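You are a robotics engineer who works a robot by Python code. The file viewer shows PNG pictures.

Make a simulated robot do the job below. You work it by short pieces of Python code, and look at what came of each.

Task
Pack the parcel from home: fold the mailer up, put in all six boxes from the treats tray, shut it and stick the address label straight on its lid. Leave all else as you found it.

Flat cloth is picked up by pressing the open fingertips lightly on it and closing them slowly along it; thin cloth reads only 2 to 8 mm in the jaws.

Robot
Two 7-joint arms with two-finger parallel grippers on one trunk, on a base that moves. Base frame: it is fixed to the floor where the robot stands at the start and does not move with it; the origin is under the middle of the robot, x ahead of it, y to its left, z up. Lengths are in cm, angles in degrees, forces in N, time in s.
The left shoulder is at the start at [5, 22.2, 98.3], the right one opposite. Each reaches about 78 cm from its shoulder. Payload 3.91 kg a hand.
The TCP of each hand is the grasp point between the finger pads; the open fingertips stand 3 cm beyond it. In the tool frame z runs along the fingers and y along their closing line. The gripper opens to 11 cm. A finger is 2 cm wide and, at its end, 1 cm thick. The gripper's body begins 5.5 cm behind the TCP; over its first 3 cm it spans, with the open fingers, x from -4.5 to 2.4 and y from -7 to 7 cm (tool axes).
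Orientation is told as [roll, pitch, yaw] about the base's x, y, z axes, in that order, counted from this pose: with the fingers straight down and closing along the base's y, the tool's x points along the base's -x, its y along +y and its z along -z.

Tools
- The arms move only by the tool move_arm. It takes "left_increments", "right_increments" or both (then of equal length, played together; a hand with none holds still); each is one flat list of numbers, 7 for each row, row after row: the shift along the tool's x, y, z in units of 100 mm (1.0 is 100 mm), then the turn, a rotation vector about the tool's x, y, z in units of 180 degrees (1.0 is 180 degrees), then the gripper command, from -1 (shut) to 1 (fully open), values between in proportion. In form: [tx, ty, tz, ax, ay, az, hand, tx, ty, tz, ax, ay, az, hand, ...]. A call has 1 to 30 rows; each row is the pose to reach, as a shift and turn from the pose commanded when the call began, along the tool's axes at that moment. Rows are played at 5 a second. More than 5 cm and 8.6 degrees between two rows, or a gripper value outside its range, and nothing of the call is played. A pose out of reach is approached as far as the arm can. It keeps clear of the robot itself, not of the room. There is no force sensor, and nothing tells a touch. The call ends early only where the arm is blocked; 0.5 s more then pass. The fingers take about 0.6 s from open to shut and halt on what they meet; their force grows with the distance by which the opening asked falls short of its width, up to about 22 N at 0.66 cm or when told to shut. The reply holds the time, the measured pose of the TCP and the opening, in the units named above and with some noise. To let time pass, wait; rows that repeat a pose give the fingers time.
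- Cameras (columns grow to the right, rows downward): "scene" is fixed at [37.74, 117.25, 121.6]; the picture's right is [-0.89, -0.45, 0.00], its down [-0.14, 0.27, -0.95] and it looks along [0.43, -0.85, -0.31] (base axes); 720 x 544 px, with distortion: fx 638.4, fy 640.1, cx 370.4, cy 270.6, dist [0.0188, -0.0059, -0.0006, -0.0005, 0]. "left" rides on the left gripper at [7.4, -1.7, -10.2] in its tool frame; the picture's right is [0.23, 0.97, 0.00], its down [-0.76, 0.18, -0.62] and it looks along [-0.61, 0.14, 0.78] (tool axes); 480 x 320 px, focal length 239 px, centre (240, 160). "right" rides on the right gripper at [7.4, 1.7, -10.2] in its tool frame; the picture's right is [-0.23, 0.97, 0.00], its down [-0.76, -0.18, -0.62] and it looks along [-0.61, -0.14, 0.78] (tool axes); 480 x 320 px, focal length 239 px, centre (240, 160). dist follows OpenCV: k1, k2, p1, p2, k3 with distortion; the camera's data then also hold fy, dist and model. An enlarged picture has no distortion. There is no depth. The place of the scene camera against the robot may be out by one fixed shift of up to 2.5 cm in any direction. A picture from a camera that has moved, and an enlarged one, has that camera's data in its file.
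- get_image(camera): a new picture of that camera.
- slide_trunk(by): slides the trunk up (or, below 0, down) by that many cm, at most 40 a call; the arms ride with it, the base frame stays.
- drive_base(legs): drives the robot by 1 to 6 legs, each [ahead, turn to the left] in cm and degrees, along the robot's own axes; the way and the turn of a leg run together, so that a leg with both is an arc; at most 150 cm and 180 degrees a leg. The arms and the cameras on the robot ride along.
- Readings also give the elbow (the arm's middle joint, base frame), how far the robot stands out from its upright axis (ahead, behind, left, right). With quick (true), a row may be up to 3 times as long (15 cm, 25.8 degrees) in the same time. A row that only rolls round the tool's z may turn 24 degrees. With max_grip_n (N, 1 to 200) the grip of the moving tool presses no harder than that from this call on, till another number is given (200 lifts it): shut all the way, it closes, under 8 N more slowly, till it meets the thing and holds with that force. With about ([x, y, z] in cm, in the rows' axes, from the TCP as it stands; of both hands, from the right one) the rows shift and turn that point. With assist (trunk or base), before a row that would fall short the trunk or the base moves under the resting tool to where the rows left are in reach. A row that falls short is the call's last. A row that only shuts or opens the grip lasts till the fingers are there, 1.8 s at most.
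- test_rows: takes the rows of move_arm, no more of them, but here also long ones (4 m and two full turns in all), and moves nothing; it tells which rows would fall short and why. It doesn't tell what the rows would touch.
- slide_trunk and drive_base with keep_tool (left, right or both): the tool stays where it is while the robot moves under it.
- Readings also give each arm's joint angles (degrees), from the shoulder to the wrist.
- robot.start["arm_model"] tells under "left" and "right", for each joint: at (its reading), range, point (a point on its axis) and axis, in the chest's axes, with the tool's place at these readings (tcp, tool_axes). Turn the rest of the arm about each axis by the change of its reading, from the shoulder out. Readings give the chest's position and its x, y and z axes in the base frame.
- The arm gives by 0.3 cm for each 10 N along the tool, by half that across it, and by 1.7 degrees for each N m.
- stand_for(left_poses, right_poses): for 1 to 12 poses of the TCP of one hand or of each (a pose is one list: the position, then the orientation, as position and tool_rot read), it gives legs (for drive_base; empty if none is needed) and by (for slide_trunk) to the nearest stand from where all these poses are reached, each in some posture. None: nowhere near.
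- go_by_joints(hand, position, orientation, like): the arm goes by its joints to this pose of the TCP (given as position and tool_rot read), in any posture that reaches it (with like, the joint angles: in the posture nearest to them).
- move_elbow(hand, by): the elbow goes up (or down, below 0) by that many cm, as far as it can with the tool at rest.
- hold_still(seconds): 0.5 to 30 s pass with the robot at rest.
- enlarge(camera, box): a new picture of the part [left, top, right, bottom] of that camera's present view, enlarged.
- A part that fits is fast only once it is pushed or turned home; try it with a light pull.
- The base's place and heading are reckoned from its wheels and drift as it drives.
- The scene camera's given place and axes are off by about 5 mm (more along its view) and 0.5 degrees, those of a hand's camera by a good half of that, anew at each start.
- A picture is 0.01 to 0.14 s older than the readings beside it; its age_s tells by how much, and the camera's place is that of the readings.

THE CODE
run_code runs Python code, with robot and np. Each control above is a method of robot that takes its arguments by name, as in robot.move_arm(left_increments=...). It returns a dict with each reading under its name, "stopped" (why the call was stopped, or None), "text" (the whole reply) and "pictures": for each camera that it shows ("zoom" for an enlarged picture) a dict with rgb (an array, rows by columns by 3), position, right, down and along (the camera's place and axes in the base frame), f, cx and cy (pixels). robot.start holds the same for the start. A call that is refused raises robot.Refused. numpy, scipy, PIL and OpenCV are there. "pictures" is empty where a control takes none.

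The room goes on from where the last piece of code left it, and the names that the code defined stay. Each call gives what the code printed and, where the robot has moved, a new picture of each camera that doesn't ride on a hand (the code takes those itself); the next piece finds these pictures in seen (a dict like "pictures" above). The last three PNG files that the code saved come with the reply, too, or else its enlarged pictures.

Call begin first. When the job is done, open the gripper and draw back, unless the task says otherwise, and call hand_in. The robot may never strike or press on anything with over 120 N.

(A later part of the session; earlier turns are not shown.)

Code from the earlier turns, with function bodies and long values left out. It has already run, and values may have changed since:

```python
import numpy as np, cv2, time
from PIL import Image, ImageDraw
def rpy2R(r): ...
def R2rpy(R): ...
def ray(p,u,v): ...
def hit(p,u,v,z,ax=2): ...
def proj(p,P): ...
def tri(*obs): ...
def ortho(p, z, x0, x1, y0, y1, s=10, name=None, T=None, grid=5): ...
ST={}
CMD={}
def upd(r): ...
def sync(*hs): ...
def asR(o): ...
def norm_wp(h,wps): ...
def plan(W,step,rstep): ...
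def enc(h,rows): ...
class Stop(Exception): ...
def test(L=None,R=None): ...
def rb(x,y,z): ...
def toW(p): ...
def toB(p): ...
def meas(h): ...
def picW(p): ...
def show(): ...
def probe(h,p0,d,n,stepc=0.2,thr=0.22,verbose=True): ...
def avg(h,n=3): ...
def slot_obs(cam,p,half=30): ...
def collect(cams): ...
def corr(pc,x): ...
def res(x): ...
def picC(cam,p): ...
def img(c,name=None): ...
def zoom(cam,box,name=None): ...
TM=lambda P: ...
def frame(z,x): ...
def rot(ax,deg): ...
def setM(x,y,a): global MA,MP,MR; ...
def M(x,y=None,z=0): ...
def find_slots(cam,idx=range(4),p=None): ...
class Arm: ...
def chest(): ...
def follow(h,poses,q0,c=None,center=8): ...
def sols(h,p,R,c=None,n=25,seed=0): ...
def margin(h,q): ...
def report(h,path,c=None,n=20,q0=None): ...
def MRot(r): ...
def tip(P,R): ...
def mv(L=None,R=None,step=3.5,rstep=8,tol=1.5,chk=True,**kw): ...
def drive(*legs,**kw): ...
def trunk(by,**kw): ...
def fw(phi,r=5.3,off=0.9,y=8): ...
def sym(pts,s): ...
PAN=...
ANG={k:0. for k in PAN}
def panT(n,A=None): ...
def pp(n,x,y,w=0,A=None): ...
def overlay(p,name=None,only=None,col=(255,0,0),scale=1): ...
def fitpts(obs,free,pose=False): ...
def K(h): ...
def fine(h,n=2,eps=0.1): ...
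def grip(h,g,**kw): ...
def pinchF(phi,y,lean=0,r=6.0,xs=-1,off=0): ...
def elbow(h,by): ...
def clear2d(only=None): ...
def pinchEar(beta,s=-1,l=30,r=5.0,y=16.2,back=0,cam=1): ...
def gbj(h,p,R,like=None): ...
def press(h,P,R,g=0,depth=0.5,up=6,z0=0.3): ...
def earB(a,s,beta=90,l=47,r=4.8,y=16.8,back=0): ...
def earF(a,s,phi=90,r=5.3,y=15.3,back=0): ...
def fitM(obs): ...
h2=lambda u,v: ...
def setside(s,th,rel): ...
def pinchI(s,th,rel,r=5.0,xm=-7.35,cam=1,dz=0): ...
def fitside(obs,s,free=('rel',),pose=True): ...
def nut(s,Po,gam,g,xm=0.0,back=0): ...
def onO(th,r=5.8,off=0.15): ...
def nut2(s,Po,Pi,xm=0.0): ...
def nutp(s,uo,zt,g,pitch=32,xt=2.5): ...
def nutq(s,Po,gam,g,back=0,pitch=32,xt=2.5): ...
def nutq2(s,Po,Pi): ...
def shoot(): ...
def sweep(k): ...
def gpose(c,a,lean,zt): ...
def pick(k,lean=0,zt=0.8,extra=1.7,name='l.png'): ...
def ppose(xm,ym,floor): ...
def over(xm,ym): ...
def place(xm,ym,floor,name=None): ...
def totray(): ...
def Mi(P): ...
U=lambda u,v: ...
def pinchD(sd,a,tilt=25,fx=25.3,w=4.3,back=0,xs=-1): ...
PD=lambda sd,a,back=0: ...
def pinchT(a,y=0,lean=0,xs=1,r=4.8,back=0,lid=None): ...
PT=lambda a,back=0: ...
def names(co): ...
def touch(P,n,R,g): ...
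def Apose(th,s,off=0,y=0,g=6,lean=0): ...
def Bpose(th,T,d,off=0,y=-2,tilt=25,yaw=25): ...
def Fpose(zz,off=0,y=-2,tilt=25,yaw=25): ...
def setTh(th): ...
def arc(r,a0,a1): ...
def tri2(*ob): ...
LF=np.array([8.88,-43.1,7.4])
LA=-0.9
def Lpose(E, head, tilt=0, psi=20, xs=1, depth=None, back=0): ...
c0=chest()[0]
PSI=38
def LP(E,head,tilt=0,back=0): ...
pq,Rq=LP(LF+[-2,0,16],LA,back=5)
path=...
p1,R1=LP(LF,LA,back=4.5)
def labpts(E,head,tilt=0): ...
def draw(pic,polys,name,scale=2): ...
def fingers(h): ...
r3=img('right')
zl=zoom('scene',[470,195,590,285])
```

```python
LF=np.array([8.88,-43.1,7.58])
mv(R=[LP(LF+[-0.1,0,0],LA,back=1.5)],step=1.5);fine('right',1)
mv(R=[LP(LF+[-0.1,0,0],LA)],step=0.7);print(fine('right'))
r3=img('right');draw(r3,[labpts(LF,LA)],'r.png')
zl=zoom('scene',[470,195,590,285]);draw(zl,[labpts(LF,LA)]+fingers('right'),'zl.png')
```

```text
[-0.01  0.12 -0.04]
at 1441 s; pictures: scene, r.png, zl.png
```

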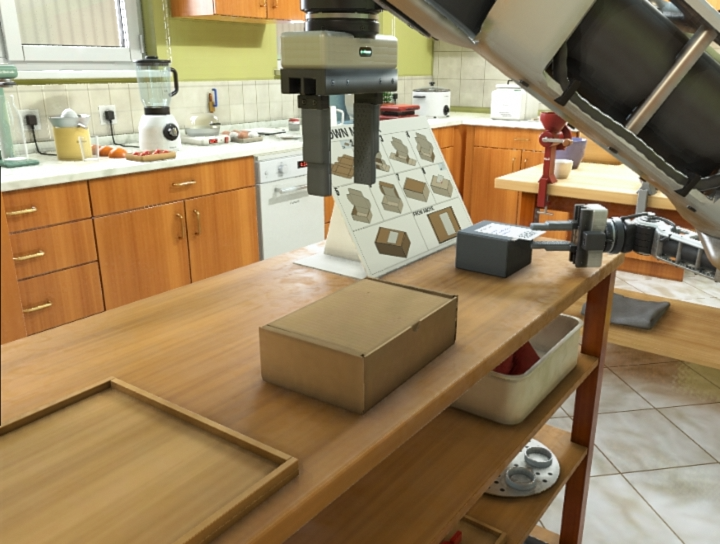

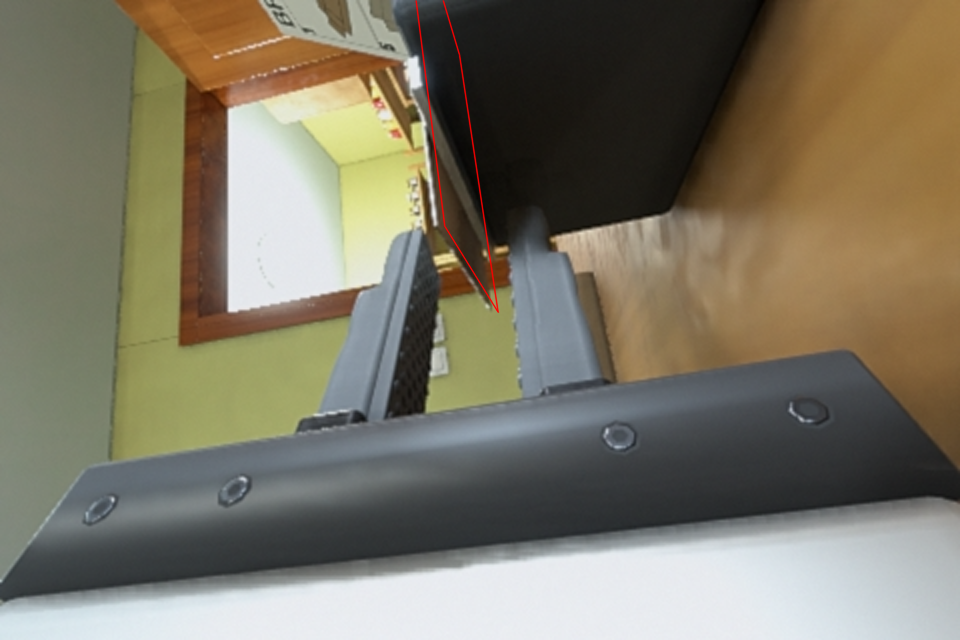

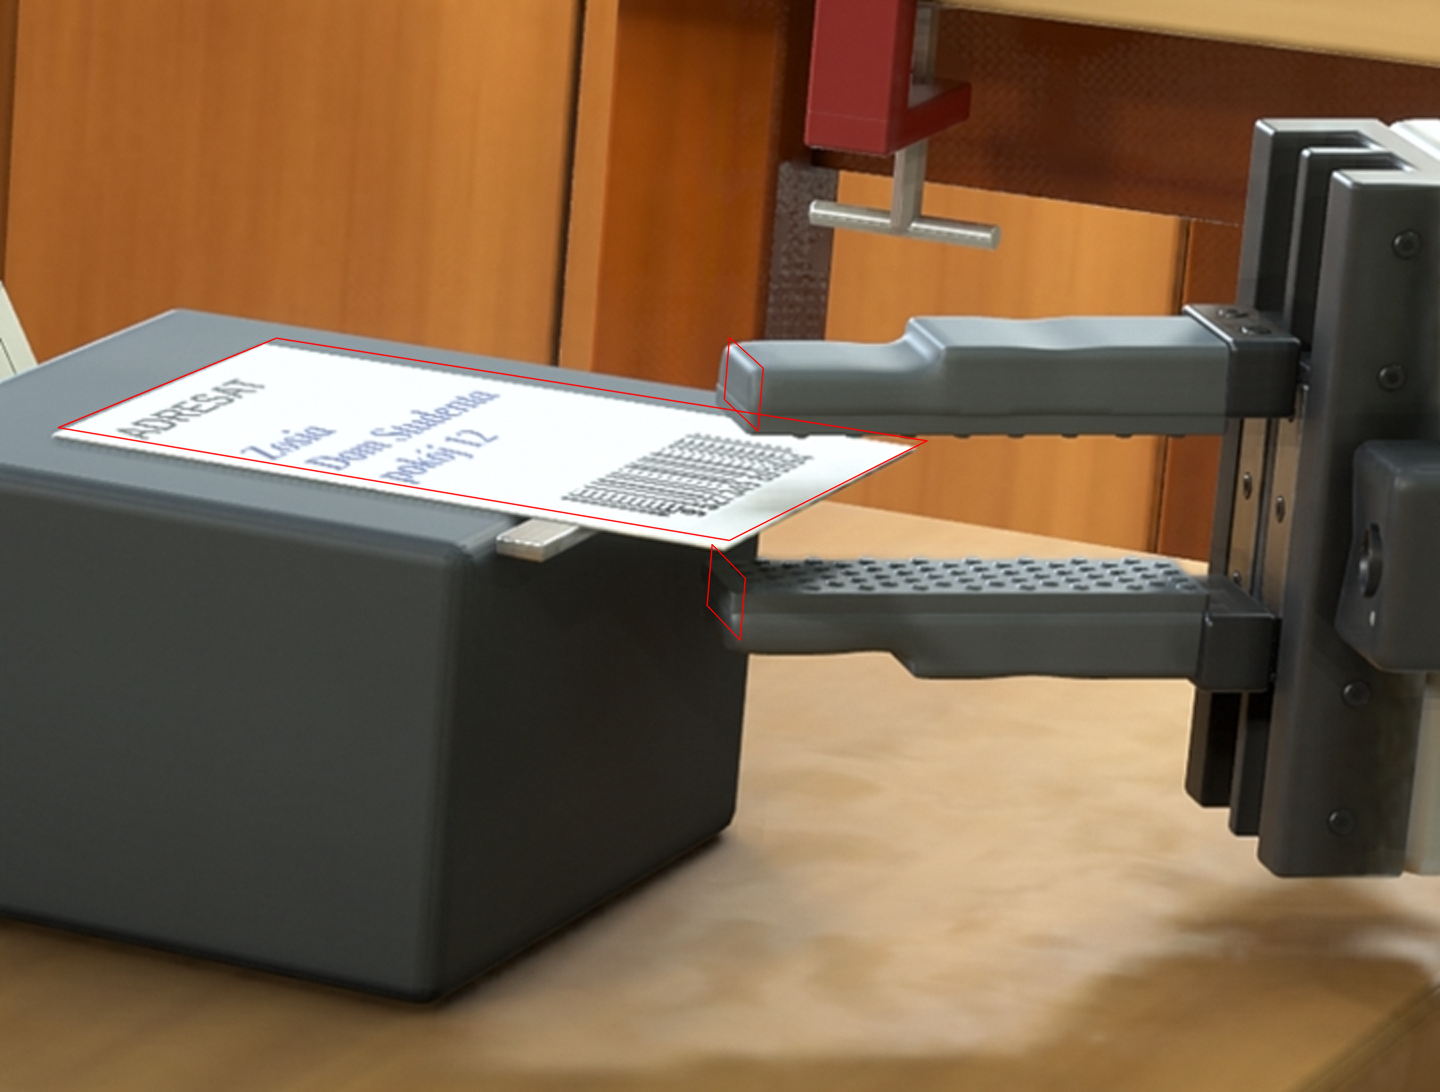

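```python
mv(R=[LP(LF+[-0.1,0,0.05],LA)+(1.6,),(None,None,1.0),(None,None,0.5),(None,None,0.2),(None,None,0),(None,None,0),(None,None,0)],chk=False,max_grip_n=200);show()
z0=zoom('scene',[450,195,570,285],'z0.png')
pg,Rg=meas('right');E0=LF.copy()
Rl=rot('z',LA);HE=Rg.T@(E0-pg);HR=Rg.T@Rl    # label in the hand's frame
c_=CMD['right'][0].copy()
mv(R=[(c_+[-0.4,0,0.7],)],step=0.2,chk=False);show()
z1=zoom('scene',[450,195,570,285],'z1.png');img('right','r.png');
```

```text
left pos [ 2.48 23.49 30.23] rot [0.2 0.  2.7] open 6.04 err [-0.    0.01 -0.02] J [136.5, 44.2, -113.6, 95.3, -57.4, 98.1, -130.7] elb [-18.33  43.06  44.53]
right pos [  7.78 -44.35   7.66] rot [-90.2   0.2 127.3] open 0.01 err [ 0.   -0.02  0.03] J [-0.2, 43.4, 22.2, 75.3, -51.9, 63.5, 3.8] elb [-32.81 -41.79   7.25]
t 1443.2 chest [-39.39   1.43  28.34] stopped None
left pos [ 2.5  23.49 30.22] rot [0.2 0.  2.7] open 6.04 err [ 0.02  0.   -0.03] J [136.4, 44.3, -113.7, 95.6, -57.5, 97.9, -130.7] elb [-18.12  42.84  44.24]
right pos [  7.41 -44.24   8.15] rot [-90.2   0.3 127.3] open 0.01 err [ 0.03  0.09 -0.18] J [-1.0, 42.9, 23.7, 76.8, -53.1, 63.8, 5.1] elb [-33.13 -41.79   7.06]
t 1444.5 chest [-39.35   1.33  28.59] stopped None
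at 1445 s; pictures: scene, z0.png, z1.png, r.png
```

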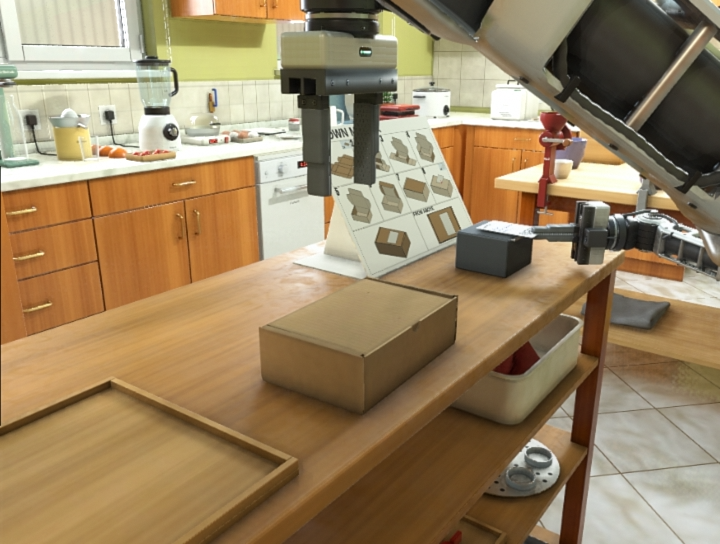

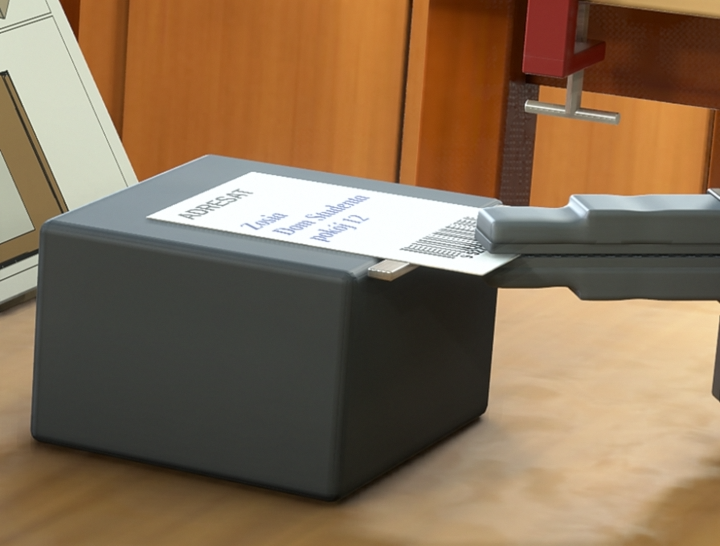

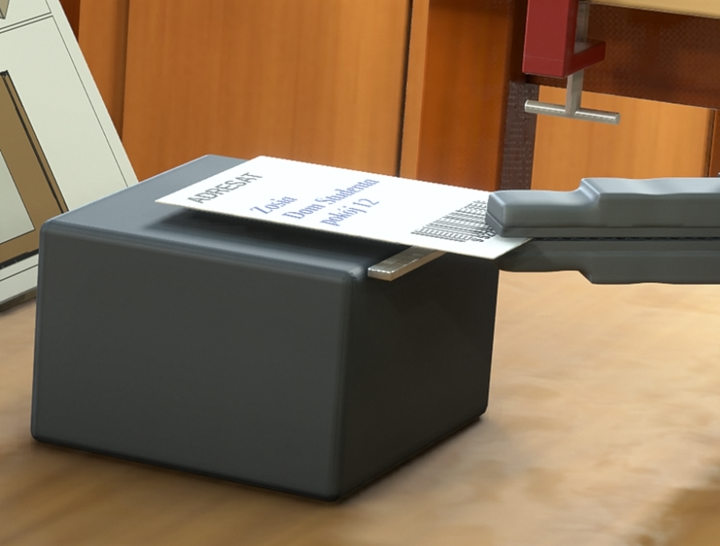

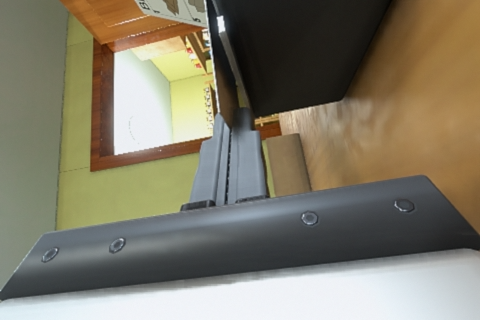

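```python
def hand4(E,head,tilt=0):
    Rl=rot('z',head)@rot('y',tilt);R=Rl@HR.T;return np.array(E,float)-R@HE,R
def labnow():
    p_,R_=meas('right');return np.array([p_+R_@(HE+HR@v) for v in ([0,3.85,0],[11.45,3.85,0],[11.45,-3.85,0],[0,-3.85,0])])
mv(R=[hand4(LF+[-2,0,4],LA),hand4([7,-36,13],0,2),hand4([7,-25,14],0,4)],step=2.5);show()
mv(R=[hand4([7,-10,14],1,6),hand4(M(-5.65,-2.1,12),MA,7)],step=2.5);fine('right',1);show()
mv(L=[(M(-3,8,26),MRot([0,0,0]),11),(M(-3,0,23),)]);fine('left',1)
setTh(-1.5);ANG['F']=89.5
ql=img('left');draw(ql,[labnow(),np.array([pp('lid',x,y,-0.135) for x,y in PAN['lid'][3]]),np.array([pp('F',x,y) for x,y in PAN['F'][3]])],'l.png')
z=zoom('scene',[240,250,480,425]);draw(z,[labnow(),np.array([pp('lid',x,y,-0.135) for x,y in PAN['lid'][3]])]+fingers('right'),'z.png')
```

```text
left pos [ 2.5  23.47 30.23] rot [ 0.2 -0.1  2.6] open 6.04 err [ 0.01 -0.02 -0.02] J [136.5, 44.2, -113.6, 95.4, -57.4, 98.1, -130.7] elb [-18.1   42.95  44.17]
right pos [  5.84 -26.15  13.98] rot [-87.5  -2.1 128.2] open 0.01 err [-0.1   0.12 -0.17] J [-12.7, 48.4, 11.3, 118.5, -71.8, 29.0, 37.9] elb [-36.87 -43.32   9.09]
t 1447.0 chest [-39.37   1.44  28.35] stopped None
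left pos [ 2.49 23.48 30.22] rot [0.1 0.  2.7] open 6.04 err [ 0.01 -0.01 -0.03] J [136.4, 44.2, -113.7, 95.5, -57.5, 98.0, -130.7] elb [-18.1   42.95  44.17]
right pos [ 6.29  2.44 12.33] rot [-84.8  -4.2 131. ] open 0.01 err [0.   0.   0.12] J [7.9, 7.3, -28.2, 121.7, -156.9, 40.4, 85.4] elb [-28.65 -23.77  -0.6 ]
t 1450.6 chest [-39.38   1.37  28.42] stopped None
at 1453 s; pictures: scene, l.png, z.png
```

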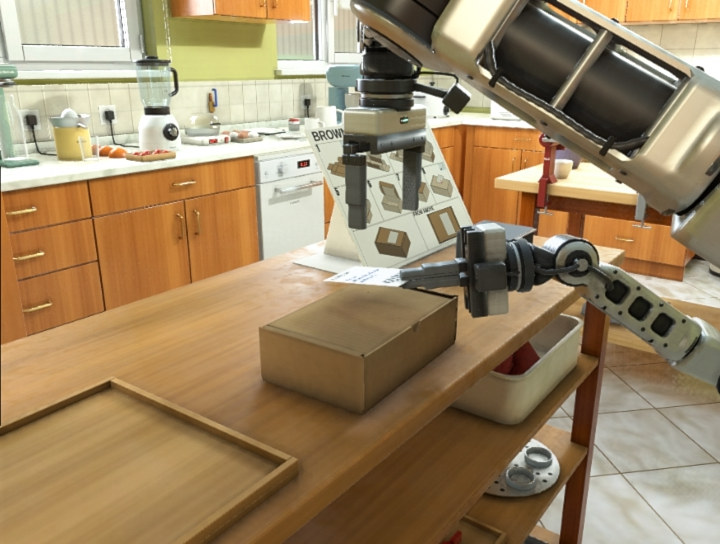

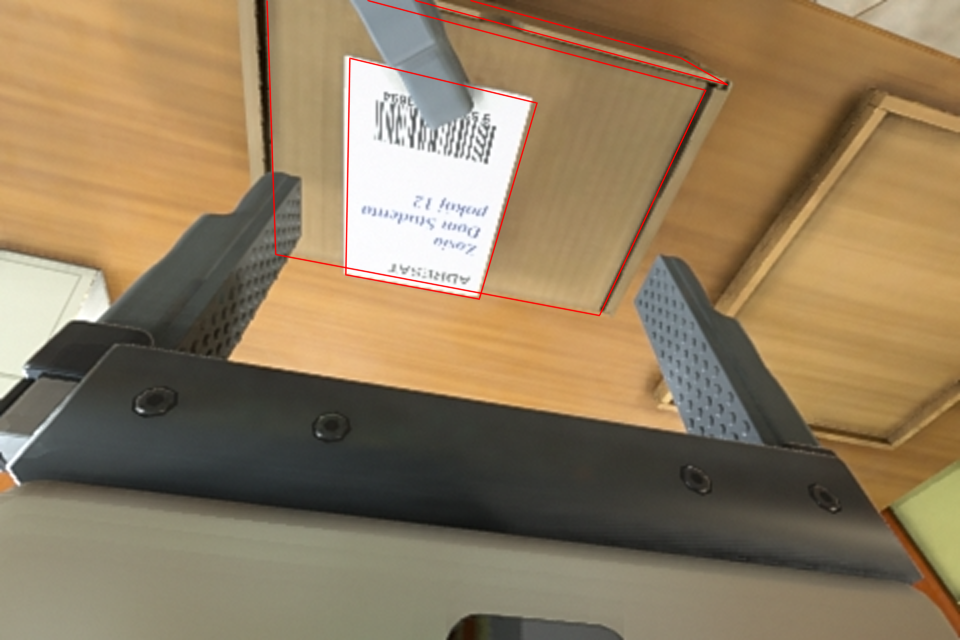

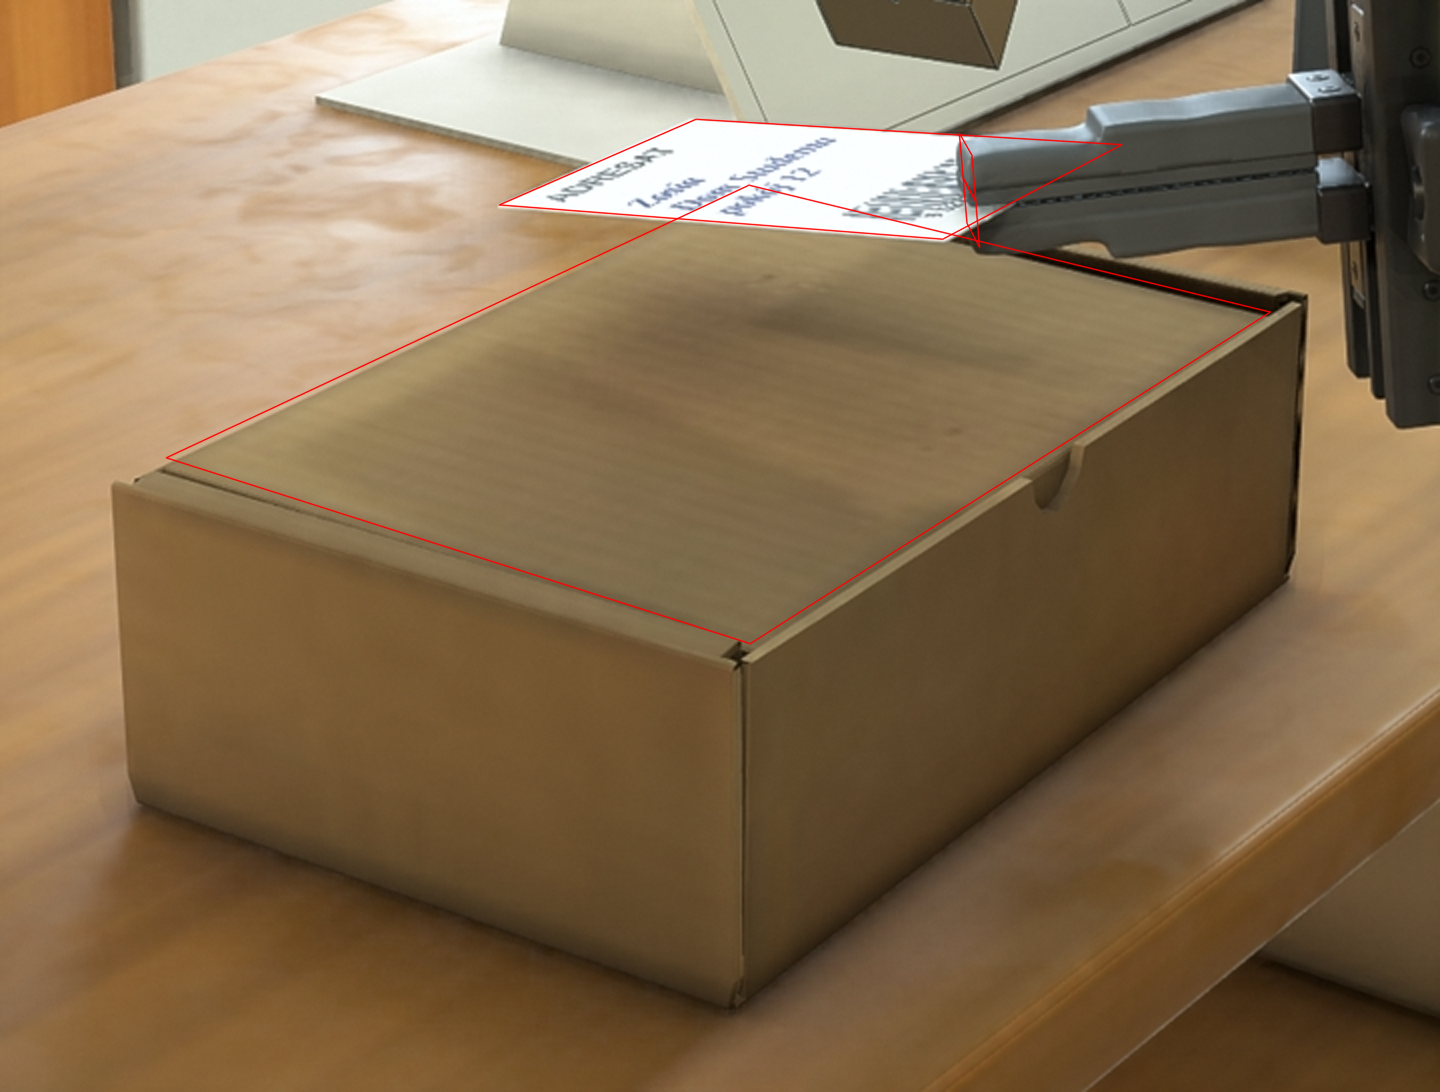

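```python
TAU=7.3
def Eplace(h=0,dx=0,dy=0):return M(-5.62+dx,-2.1+dy,7.3+11.45*np.sin(np.radians(TAU))+h)
mv(R=[hand4(Eplace(1.0),MA,TAU)],step=1);print(fine('right'));show()
mv(L=[(M(-4.2,-0.5,23),)]);fine('left',1)
ql=img('left')
from scipy.ndimage import map_coordinates
def edge(pic,P0,P1,nrm,span=0.6,n=15,mode='grad',sign=1):
    g=pic['rgb'].astype(float)[...,2] if mode=='grad' else pic['rgb'].astype(float).mean(2)
    ts=np.linspace(-span,span,61);out=[]
    for k in np.linspace(0,1,n):
        P_=P0+(P1-P0)*k;uv=proj(pic,P_+ts[:,None]*nrm);v=map_coordinates(g,[uv[:,1],uv[:,0]],order=1)
        w=np.clip(sign*np.gradient(v),0,None)**3 if mode=='grad' else np.clip(np.median(v)-v,0,None)**3
        out.append((k*np.linalg.norm(P1-P0),(w*ts).sum()/(w.sum()+1e-9)))
    out=np.array(out);c=np.polyfit(out[:,0],out[:,1],1);res=out[:,1]-np.polyval(c,out[:,0])
    return 'off %.2f slope %.2f deg rms %.2f'%(out[:,1].mean(),np.degrees(c[0]),res.std())
ex,ey=MR[:,0],MR[:,1]
print('slot L',edge(ql,M(-6,10.95,7.3),M(6.5,10.95,7.3),ey,mode='dark'))
print('slot R',edge(ql,M(-6,-10.95,7.3),M(0,-10.95,7.3),ey,mode='dark'))
Ln=labnow();f=lambda a,b,k:a+(b-a)*k
print('lab L',edge(ql,f(Ln[0],Ln[1],.05),f(Ln[0],Ln[1],.95),ey,sign=-1),'lab R',edge(ql,f(Ln[3],Ln[2],.1),f(Ln[3],Ln[2],.95),ey,sign=1))
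print('lab far',edge(ql,f(Ln[2],Ln[1],.1),f(Ln[2],Ln[1],.9),ex,span=.35,sign=-1))
print([Mi(x).round(2) for x in Ln])
ortho(ql,7.3,-10,10,-14,14,40,'o.png',T=lambda P_:P_@MR.T+M(0,0,0),grid=2);draw(ql,[Ln],'l.png')
```

```text
[ 0.13 -0.09  0.04]
left pos [ 9.78  5.9  22.97] rot [0.1 0.1 2.2] open 10.96 err [-0.07 -0.06 -0.03] J [120.7, 12.5, -112.0, 72.9, -57.1, 86.5, -124.3] elb [-8.78 28.27 42.62]
right pos [ 6.45  2.36 10.01] rot [-84.4  -3.9 130.5] open 0.01 err [ 0.13 -0.09  0.04] J [5.2, 6.8, -27.7, 119.2, -155.9, 36.9, 81.5] elb [-29.79 -23.41  -0.79]
t 1455.1 chest [-39.38   1.37  28.42] stopped None
slot L off -0.07 slope 0.19 deg rms 0.01
slot R off 0.01 slope -0.40 deg rms 0.01
lab L off -0.04 slope 0.67 deg rms 0.02 lab R off -0.03 slope 0.59 deg rms 0.02
lab far off -0.01 slope -0.73 deg rms 0.03
[array([-5.49,  1.66,  9.74]), array([5.87, 1.62, 8.33]), array([ 5.85, -6.08,  8.39]), array([-5.51, -6.04,  9.81])]
at 1456 s; pictures: scene, o.png, l.png
```

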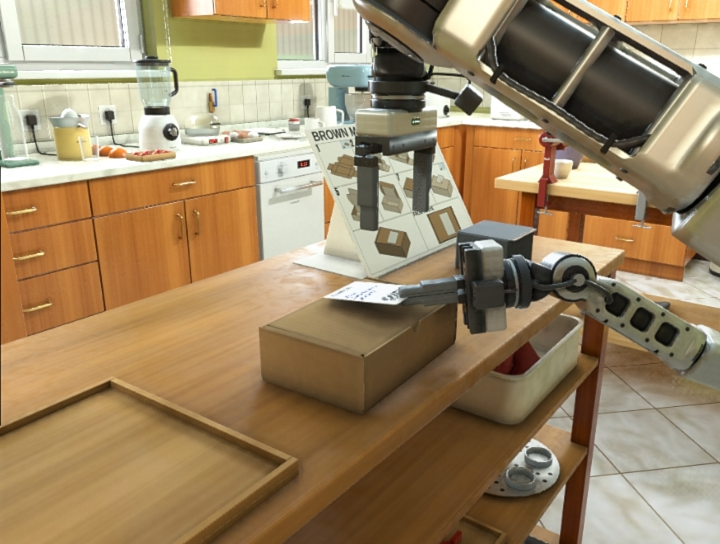

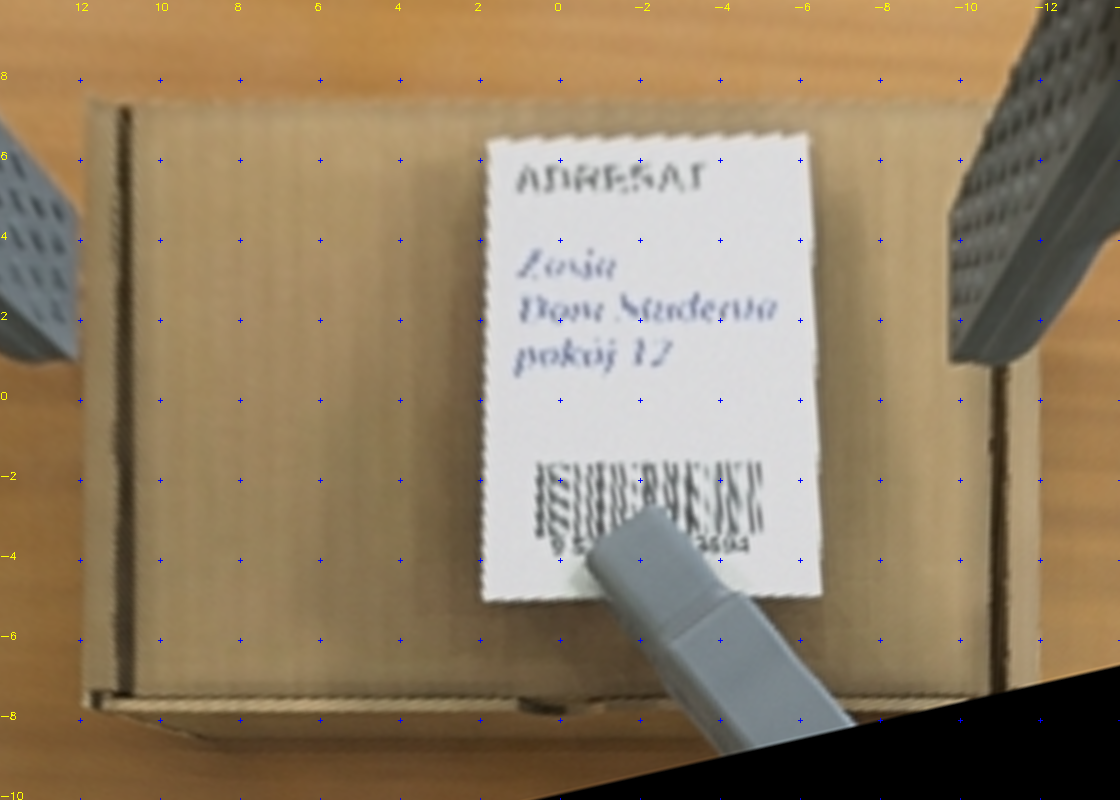

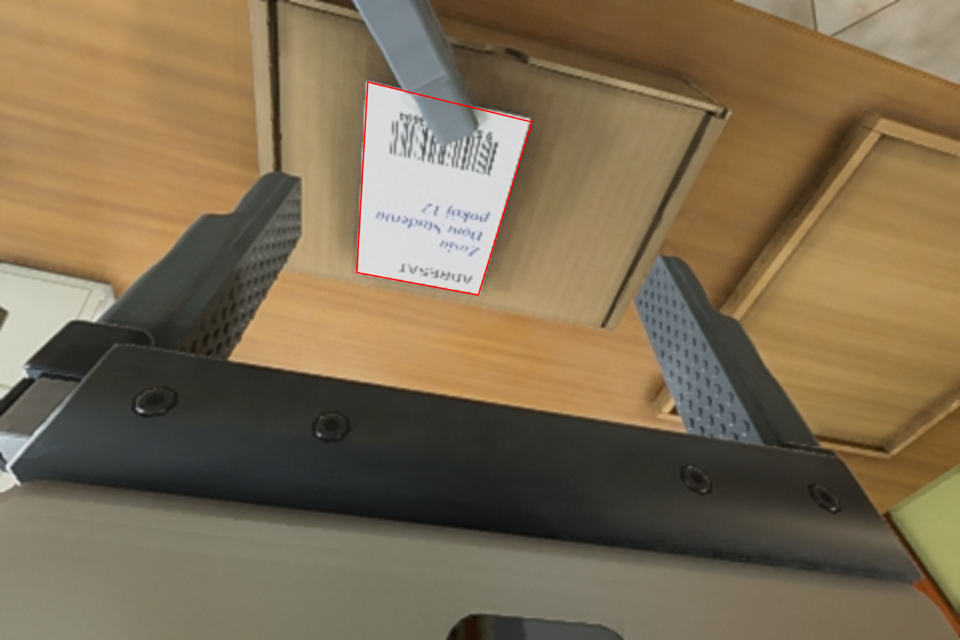

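```python
HR=HR@rot('z',0.65);HD=MA-0.1
mv(R=[hand4(Eplace(0.35),HD,TAU)],step=0.3);print(fine('right',1));show()
print([Mi(x).round(2) for x in labnow()])
qr=img('right');zr=zoom('right',[130,0,330,150],'zr.png')
z=zoom('scene',[310,265,470,345],'z.png')
```

```text
[-0.08  0.16 -0.  ]
left pos [ 8.75  5.35 23.03] rot [0.1 0.1 2.2] open 10.96 err [ 0.07 -0.07  0.03] J [121.3, 12.8, -111.5, 75.9, -57.0, 85.6, -121.8] elb [-8.66 28.24 43.14]
right pos [6.22 2.61 9.32] rot [-84.4  -4.4 129.9] open 0.01 err [-0.08  0.16 -0.  ] J [3.3, 4.8, -26.9, 118.4, -155.5, 36.1, 78.6] elb [-31.05 -22.34  -1.15]
t 1457.9 chest [-39.38   1.36  28.43] stopped None
[array([-5.7 ,  1.92,  9.11]), array([5.65, 1.94, 7.64]), array([ 5.66, -5.76,  7.62]), array([-5.69, -5.78,  9.09])]
at 1458 s; pictures: scene, zr.png, z.png
```

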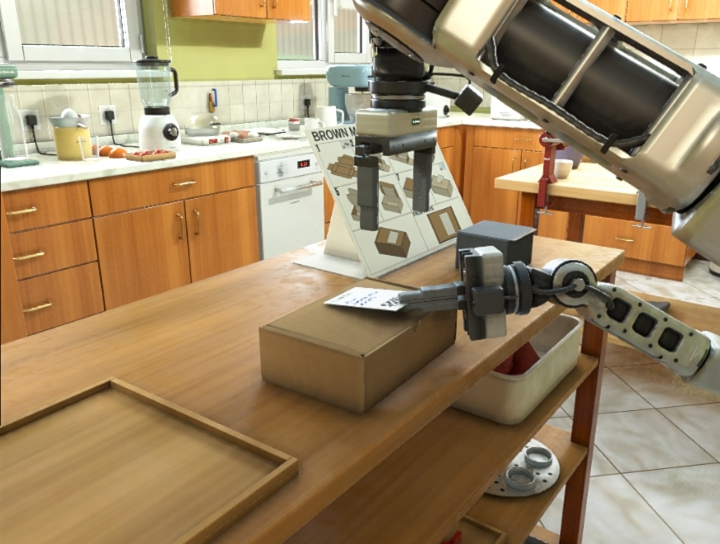

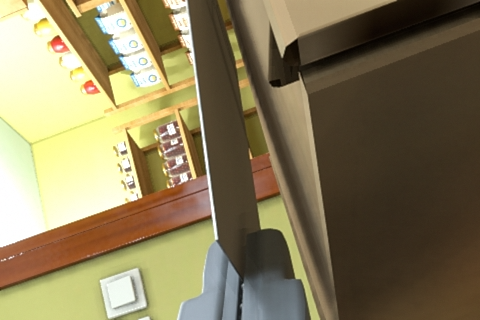

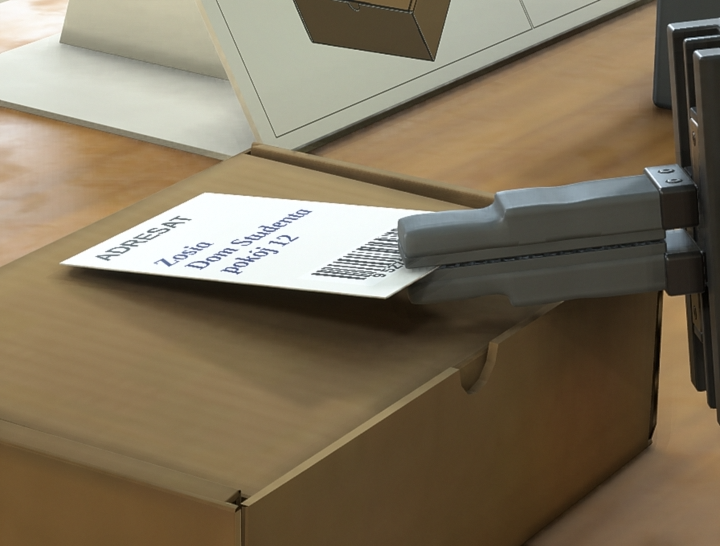

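```python
mv(R=[hand4(Eplace(0.0,0.05,-0.1),HD,TAU)],step=0.15,chk=False);show()
ql=img('left');Ln=labnow();print([Mi(x).round(2) for x in Ln])
print('lab L',edge(ql,f(Ln[0],Ln[1],.05),f(Ln[0],Ln[1],.95),ey,sign=-1),'lab R',edge(ql,f(Ln[3],Ln[2],.1),f(Ln[3],Ln[2],.95),ey,sign=1))
RA=MRot([0,0,0])
mv(L=[(M(3,-2.1,18),RA,0),(M(4.4,-2.1,11.6),)],step=2.5);print(fine('left'));show()
print([Mi(x).round(2) for x in labnow()])
z=zoom('scene',[310,265,470,345],'z.png');ql=img('left','l.png');zr=zoom('right',[130,0,330,150],'zr.png')
```

```text
left pos [ 8.74  5.37 23.03] rot [0.1 0.1 2.2] open 10.96 err [ 0.07 -0.05  0.03] J [121.3, 12.8, -111.5, 75.9, -57.0, 85.6, -121.8] elb [-8.66 28.24 43.14]
right pos [6.25 2.47 8.87] rot [-84.5  -4.4 129.9] open 0.01 err [-0.11  0.11 -0.1 ] J [2.9, 5.4, -26.9, 118.1, -154.8, 35.0, 78.2] elb [-31.43 -22.66  -1.06]
t 1458.9 chest [-39.39   1.37  28.43] stopped None
[array([-5.69,  1.77,  8.67]), array([5.67, 1.79, 7.21]), array([ 5.68, -5.91,  7.19]), array([-5.67, -5.93,  8.64])]
lab L off -0.21 slope -0.21 deg rms 0.01 lab R off -0.22 slope -0.40 deg rms 0.02
[ 0.02 -0.07 -0.15]
left pos [17.36  4.11 11.45] rot [-0.1 -0.1  2.3] open 0.0 err [ 0.02 -0.07 -0.15] J [102.6, 0.8, -114.7, 47.8, -64.0, 81.0, -135.5] elb [-5.02 22.13 34.26]
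right pos [6.24 2.47 8.88] rot [-84.5  -4.4 129.9] open 0.01 err [-0.12  0.11 -0.09] J [2.9, 5.4, -26.9, 118.1, -154.8, 35.1, 78.2] elb [-31.43 -22.66  -1.06]
t 1461.6 chest [-39.39   1.38  28.43] stopped None
[array([-5.7 ,  1.76,  8.68]), array([5.66, 1.79, 7.22]), array([ 5.67, -5.91,  7.2 ]), array([-5.68, -5.93,  8.65])]
at 1462 s; pictures: scene, z.png, l.png, zr.png
```

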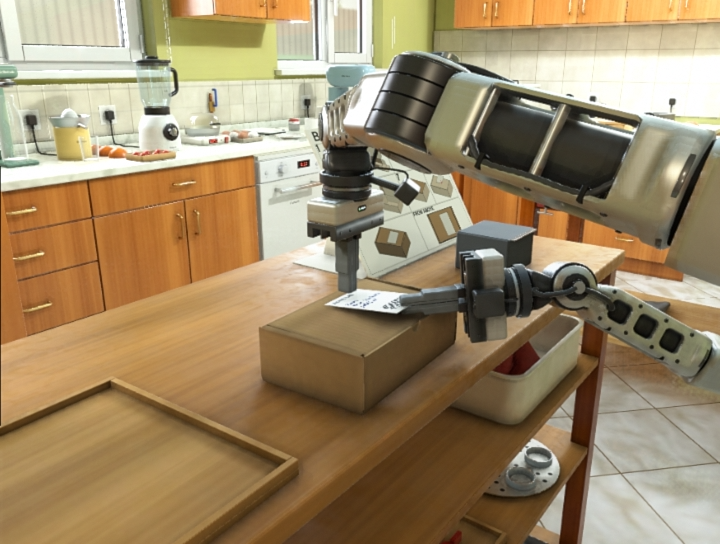

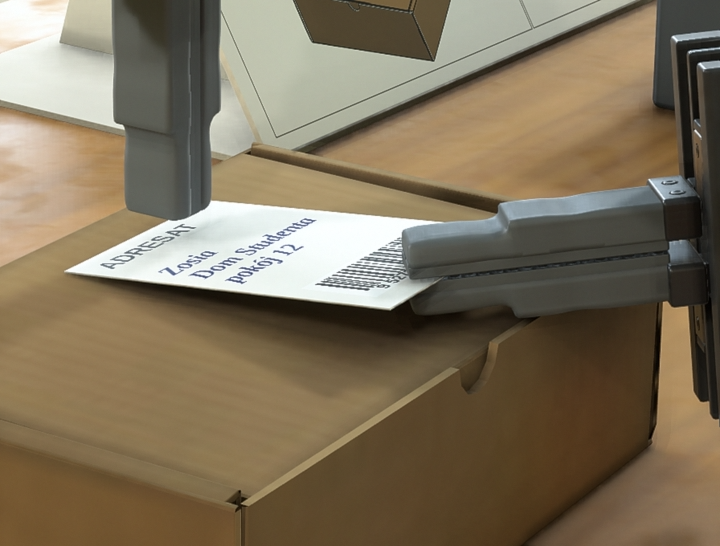

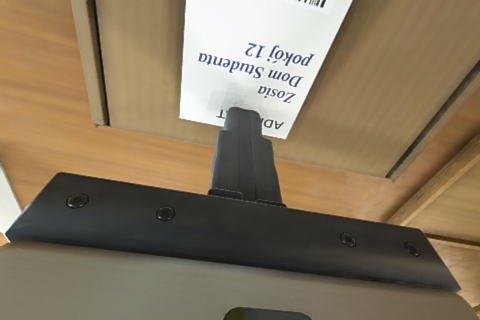

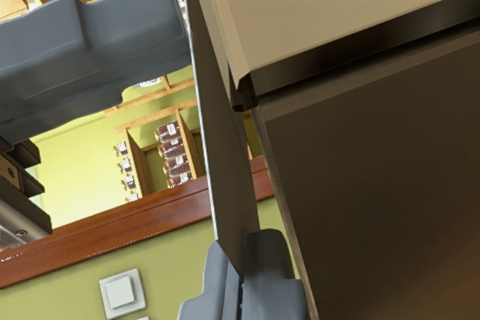

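```python
mv(L=[(M(4.85,-2.1,11.2),)],step=0.3,chk=False)
mv(L=[(M(4.85,-2.1,10.2),)],step=0.2,chk=False);show()
cr,Rr,_=CMD['right'];cr=cr.copy();up=-Rr[:,1] if Rr[2,1]<0 else Rr[:,1]
mv(R=[(cr+up*0.1,None,0.45),(cr+up*0.3,None,0.9),(cr+up*0.38,None,0.9),(None,None,0.9),(None,None,0.9)],chk=False);show()
z=zoom('scene',[310,265,470,345],'z.png');ql=img('left','l.png');zr=zoom('right',[130,0,330,150],'zr.png')
```

```text
left pos [17.76  4.14 10.73] rot [-0.3 -0.3  2.1] open 0.0 err [-0.02 -0.07  0.53] J [100.9, -0.2, -114.7, 45.2, -64.4, 80.6, -136.8] elb [-5.01 21.57 33.33]
right pos [6.23 2.46 8.85] rot [-84.5  -4.3 129.9] open 0.01 err [-0.13  0.1  -0.12] J [3.0, 5.4, -26.9, 117.9, -154.8, 35.0, 78.2] elb [-31.43 -22.66  -1.06]
t 1463.5 chest [-39.44   1.3   28.48] stopped None
left pos [17.76  4.14 10.7 ] rot [-0.2 -0.2  2.1] open 0.0 err [-0.02 -0.07  0.5 ] J [100.8, -0.4, -114.7, 44.9, -64.4, 80.7, -136.9] elb [-5.16 21.68 33.23]
right pos [6.32 2.42 9.19] rot [-84.4  -4.3 129.9] open 0.92 err [-0.09  0.06 -0.16] J [3.3, 5.2, -26.7, 118.4, -154.9, 35.9, 78.3] elb [-30.94 -22.58  -0.98]
t 1465.0 chest [-39.44   1.29  28.47] stopped None
at 1465 s; pictures: scene, z.png, l.png, zr.png
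```

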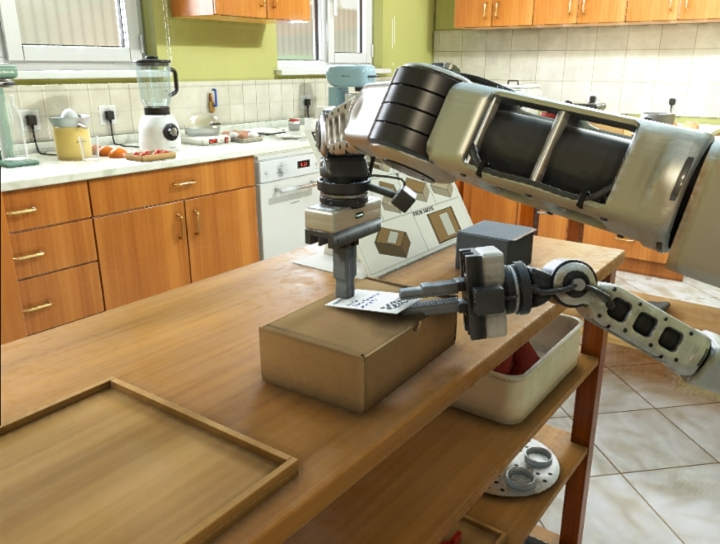

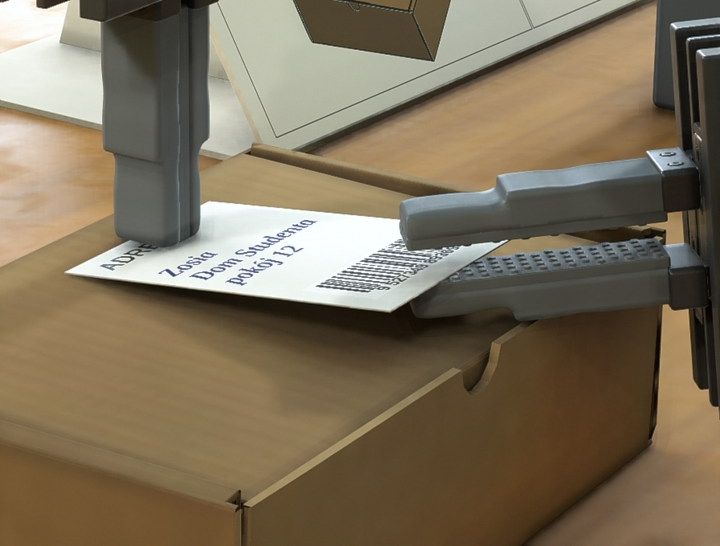

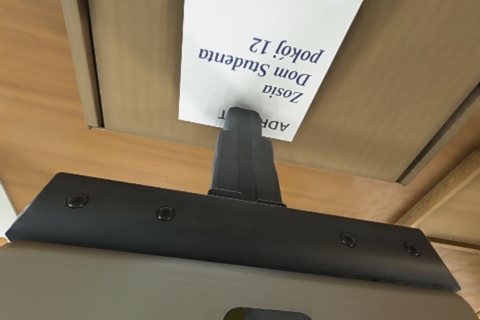

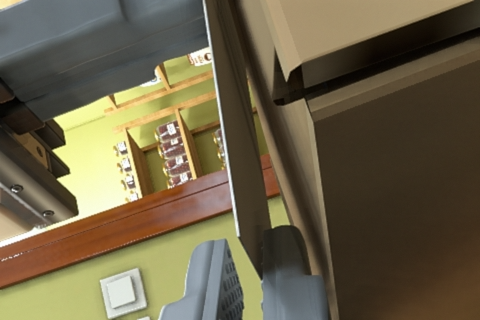

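```python
cr=CMD['right'][0].copy();dv=MR@np.array([-np.cos(np.radians(4)),0,np.sin(np.radians(4))])
a0=z['rgb'].copy()
mv(R=[(cr+dv*1.0,)],step=0.2,chk=False);show()
z=zoom('scene',[310,265,470,345],'z.png');ql=img('left','l.png')
```

```text
left pos [17.77  4.14 10.72] rot [-0.2 -0.2  2.1] open 0.0 err [-0.01 -0.06  0.52] J [100.8, -0.4, -114.7, 44.9, -64.4, 80.8, -136.9] elb [-5.16 21.68 33.23]
right pos [5.27 2.37 9.42] rot [-84.4  -4.3 129.9] open 0.92 err [-0.14  0.05  0.  ] J [1.5, 4.8, -26.7, 120.5, -156.0, 36.7, 78.3] elb [-32.26 -22.6   -1.42]
t 1466.3 chest [-39.43   1.3   28.47] stopped None
at 1466 s; pictures: scene, z.png, l.png
```

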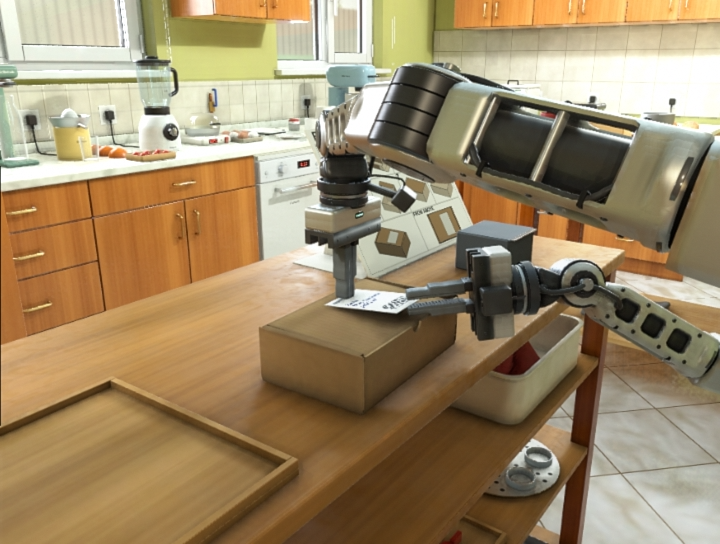

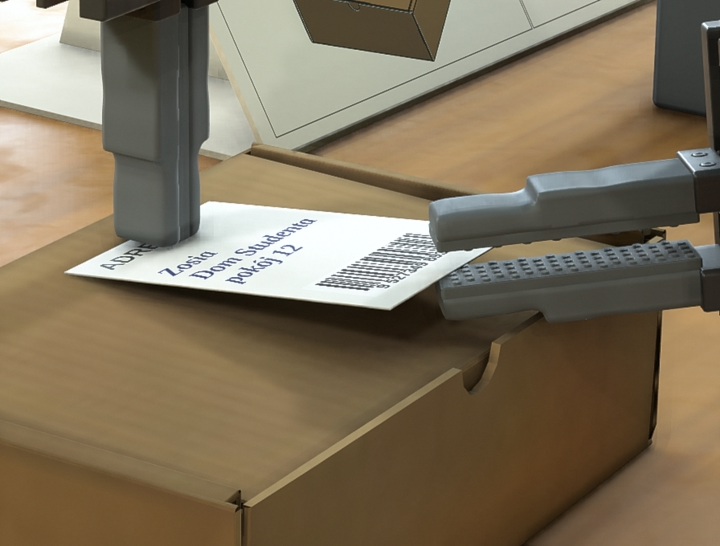

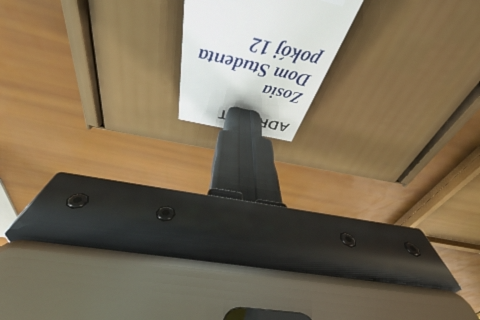

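```python
cr=CMD['right'][0].copy()
mv(R=[(cr+MR@np.array([-1.6,0,-0.05]),)],step=0.2,chk=False);show()
z=zoom('scene',[310,265,470,345],'z.png');ql=img('left','l.png');zr=zoom('right',[130,0,330,150],'zr.png')
```

```text
left pos [17.76  4.11 10.37] rot [-0.2 -0.1  2.2] open 0.0 err [-0.02 -0.1   0.17] J [101.4, -0.7, -116.9, 45.2, -62.5, 79.7, -137.1] elb [-5.15 21.29 33.17]
right pos [3.72 2.32 9.41] rot [-84.5  -4.3 129.9] open 0.87 err [-0.09  0.07  0.04] J [-2.7, 2.8, -25.6, 123.2, -155.2, 37.6, 74.1] elb [-34.26 -21.39  -1.11]
t 1468.6 chest [-39.43   1.3   28.51] stopped None
at 1469 s; pictures: scene, z.png, l.png, zr.png
```

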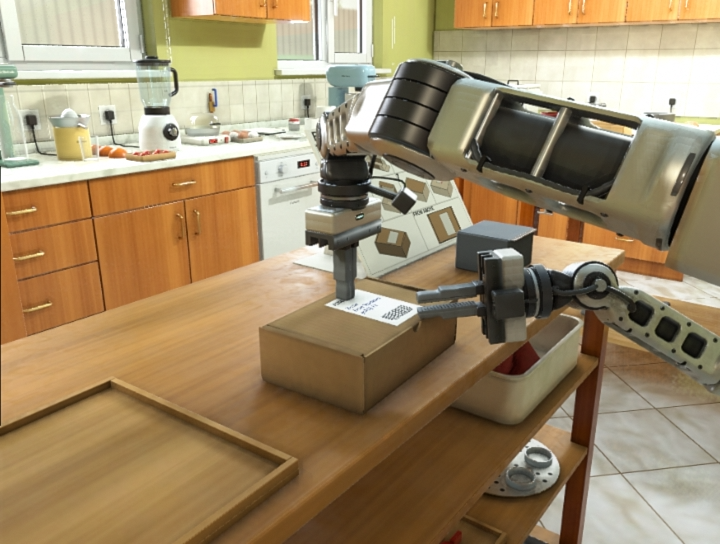

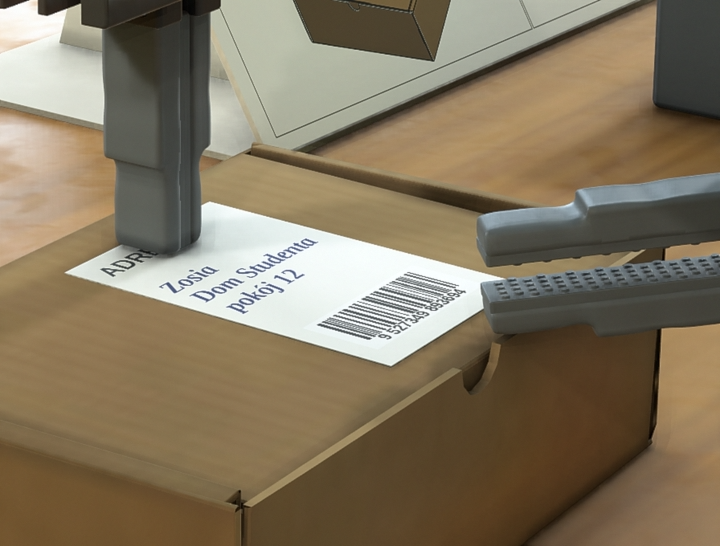

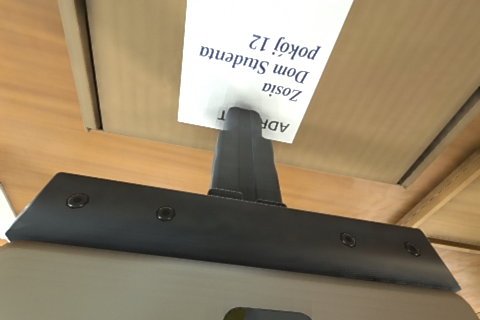

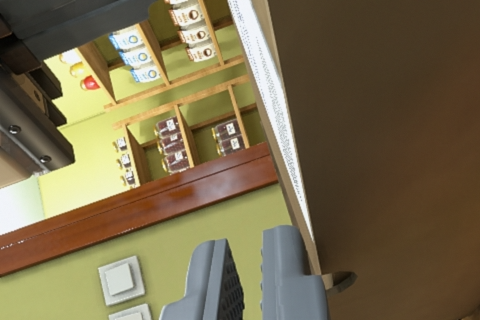

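```python
cr=CMD['right'][0].copy()
mv(R=[(cr+[0,-0.5,2.5],),([4,-12,15],),([3,-27,18],)],step=2.5)
mv(L=[(M(4.85,-2.1,9.95),)],step=0.15,chk=False);upd(robot.hold_still(seconds=1.5));print('z',meas('left')[0][2]-3)
def dab(x,y,g,over=0.45,hold=1.2):
    zt=7.35-0.026*(4.85-x)+3
    c_=CMD['left'][0]
    mv(L=[([c_[0],c_[1],11.6],)],step=0.8,chk=False)
    mv(L=[(M(x,y,11.6),RA,g),(M(x,y,11.4),),(M(x,y,zt+0.5),)],chk=False)
    mv(L=[(M(x,y,zt-over),)],step=0.2,chk=False);upd(robot.hold_still(seconds=hold))
    e=meas('left')[0];print('dab',x,y,g,'tip',(Mi(e)-[0,0,3]).round(2),'over %.2f'%(e[2]-zt+over))
dab(0,-2.1,0)
z=zoom('scene',[250,255,470,420],'z.png')
```

```text
z 7.3500000000000085
dab 0 -2.1 0 tip [ 0.06 -2.07  7.28] over 0.51
at 1479 s; pictures: scene, z.png
```

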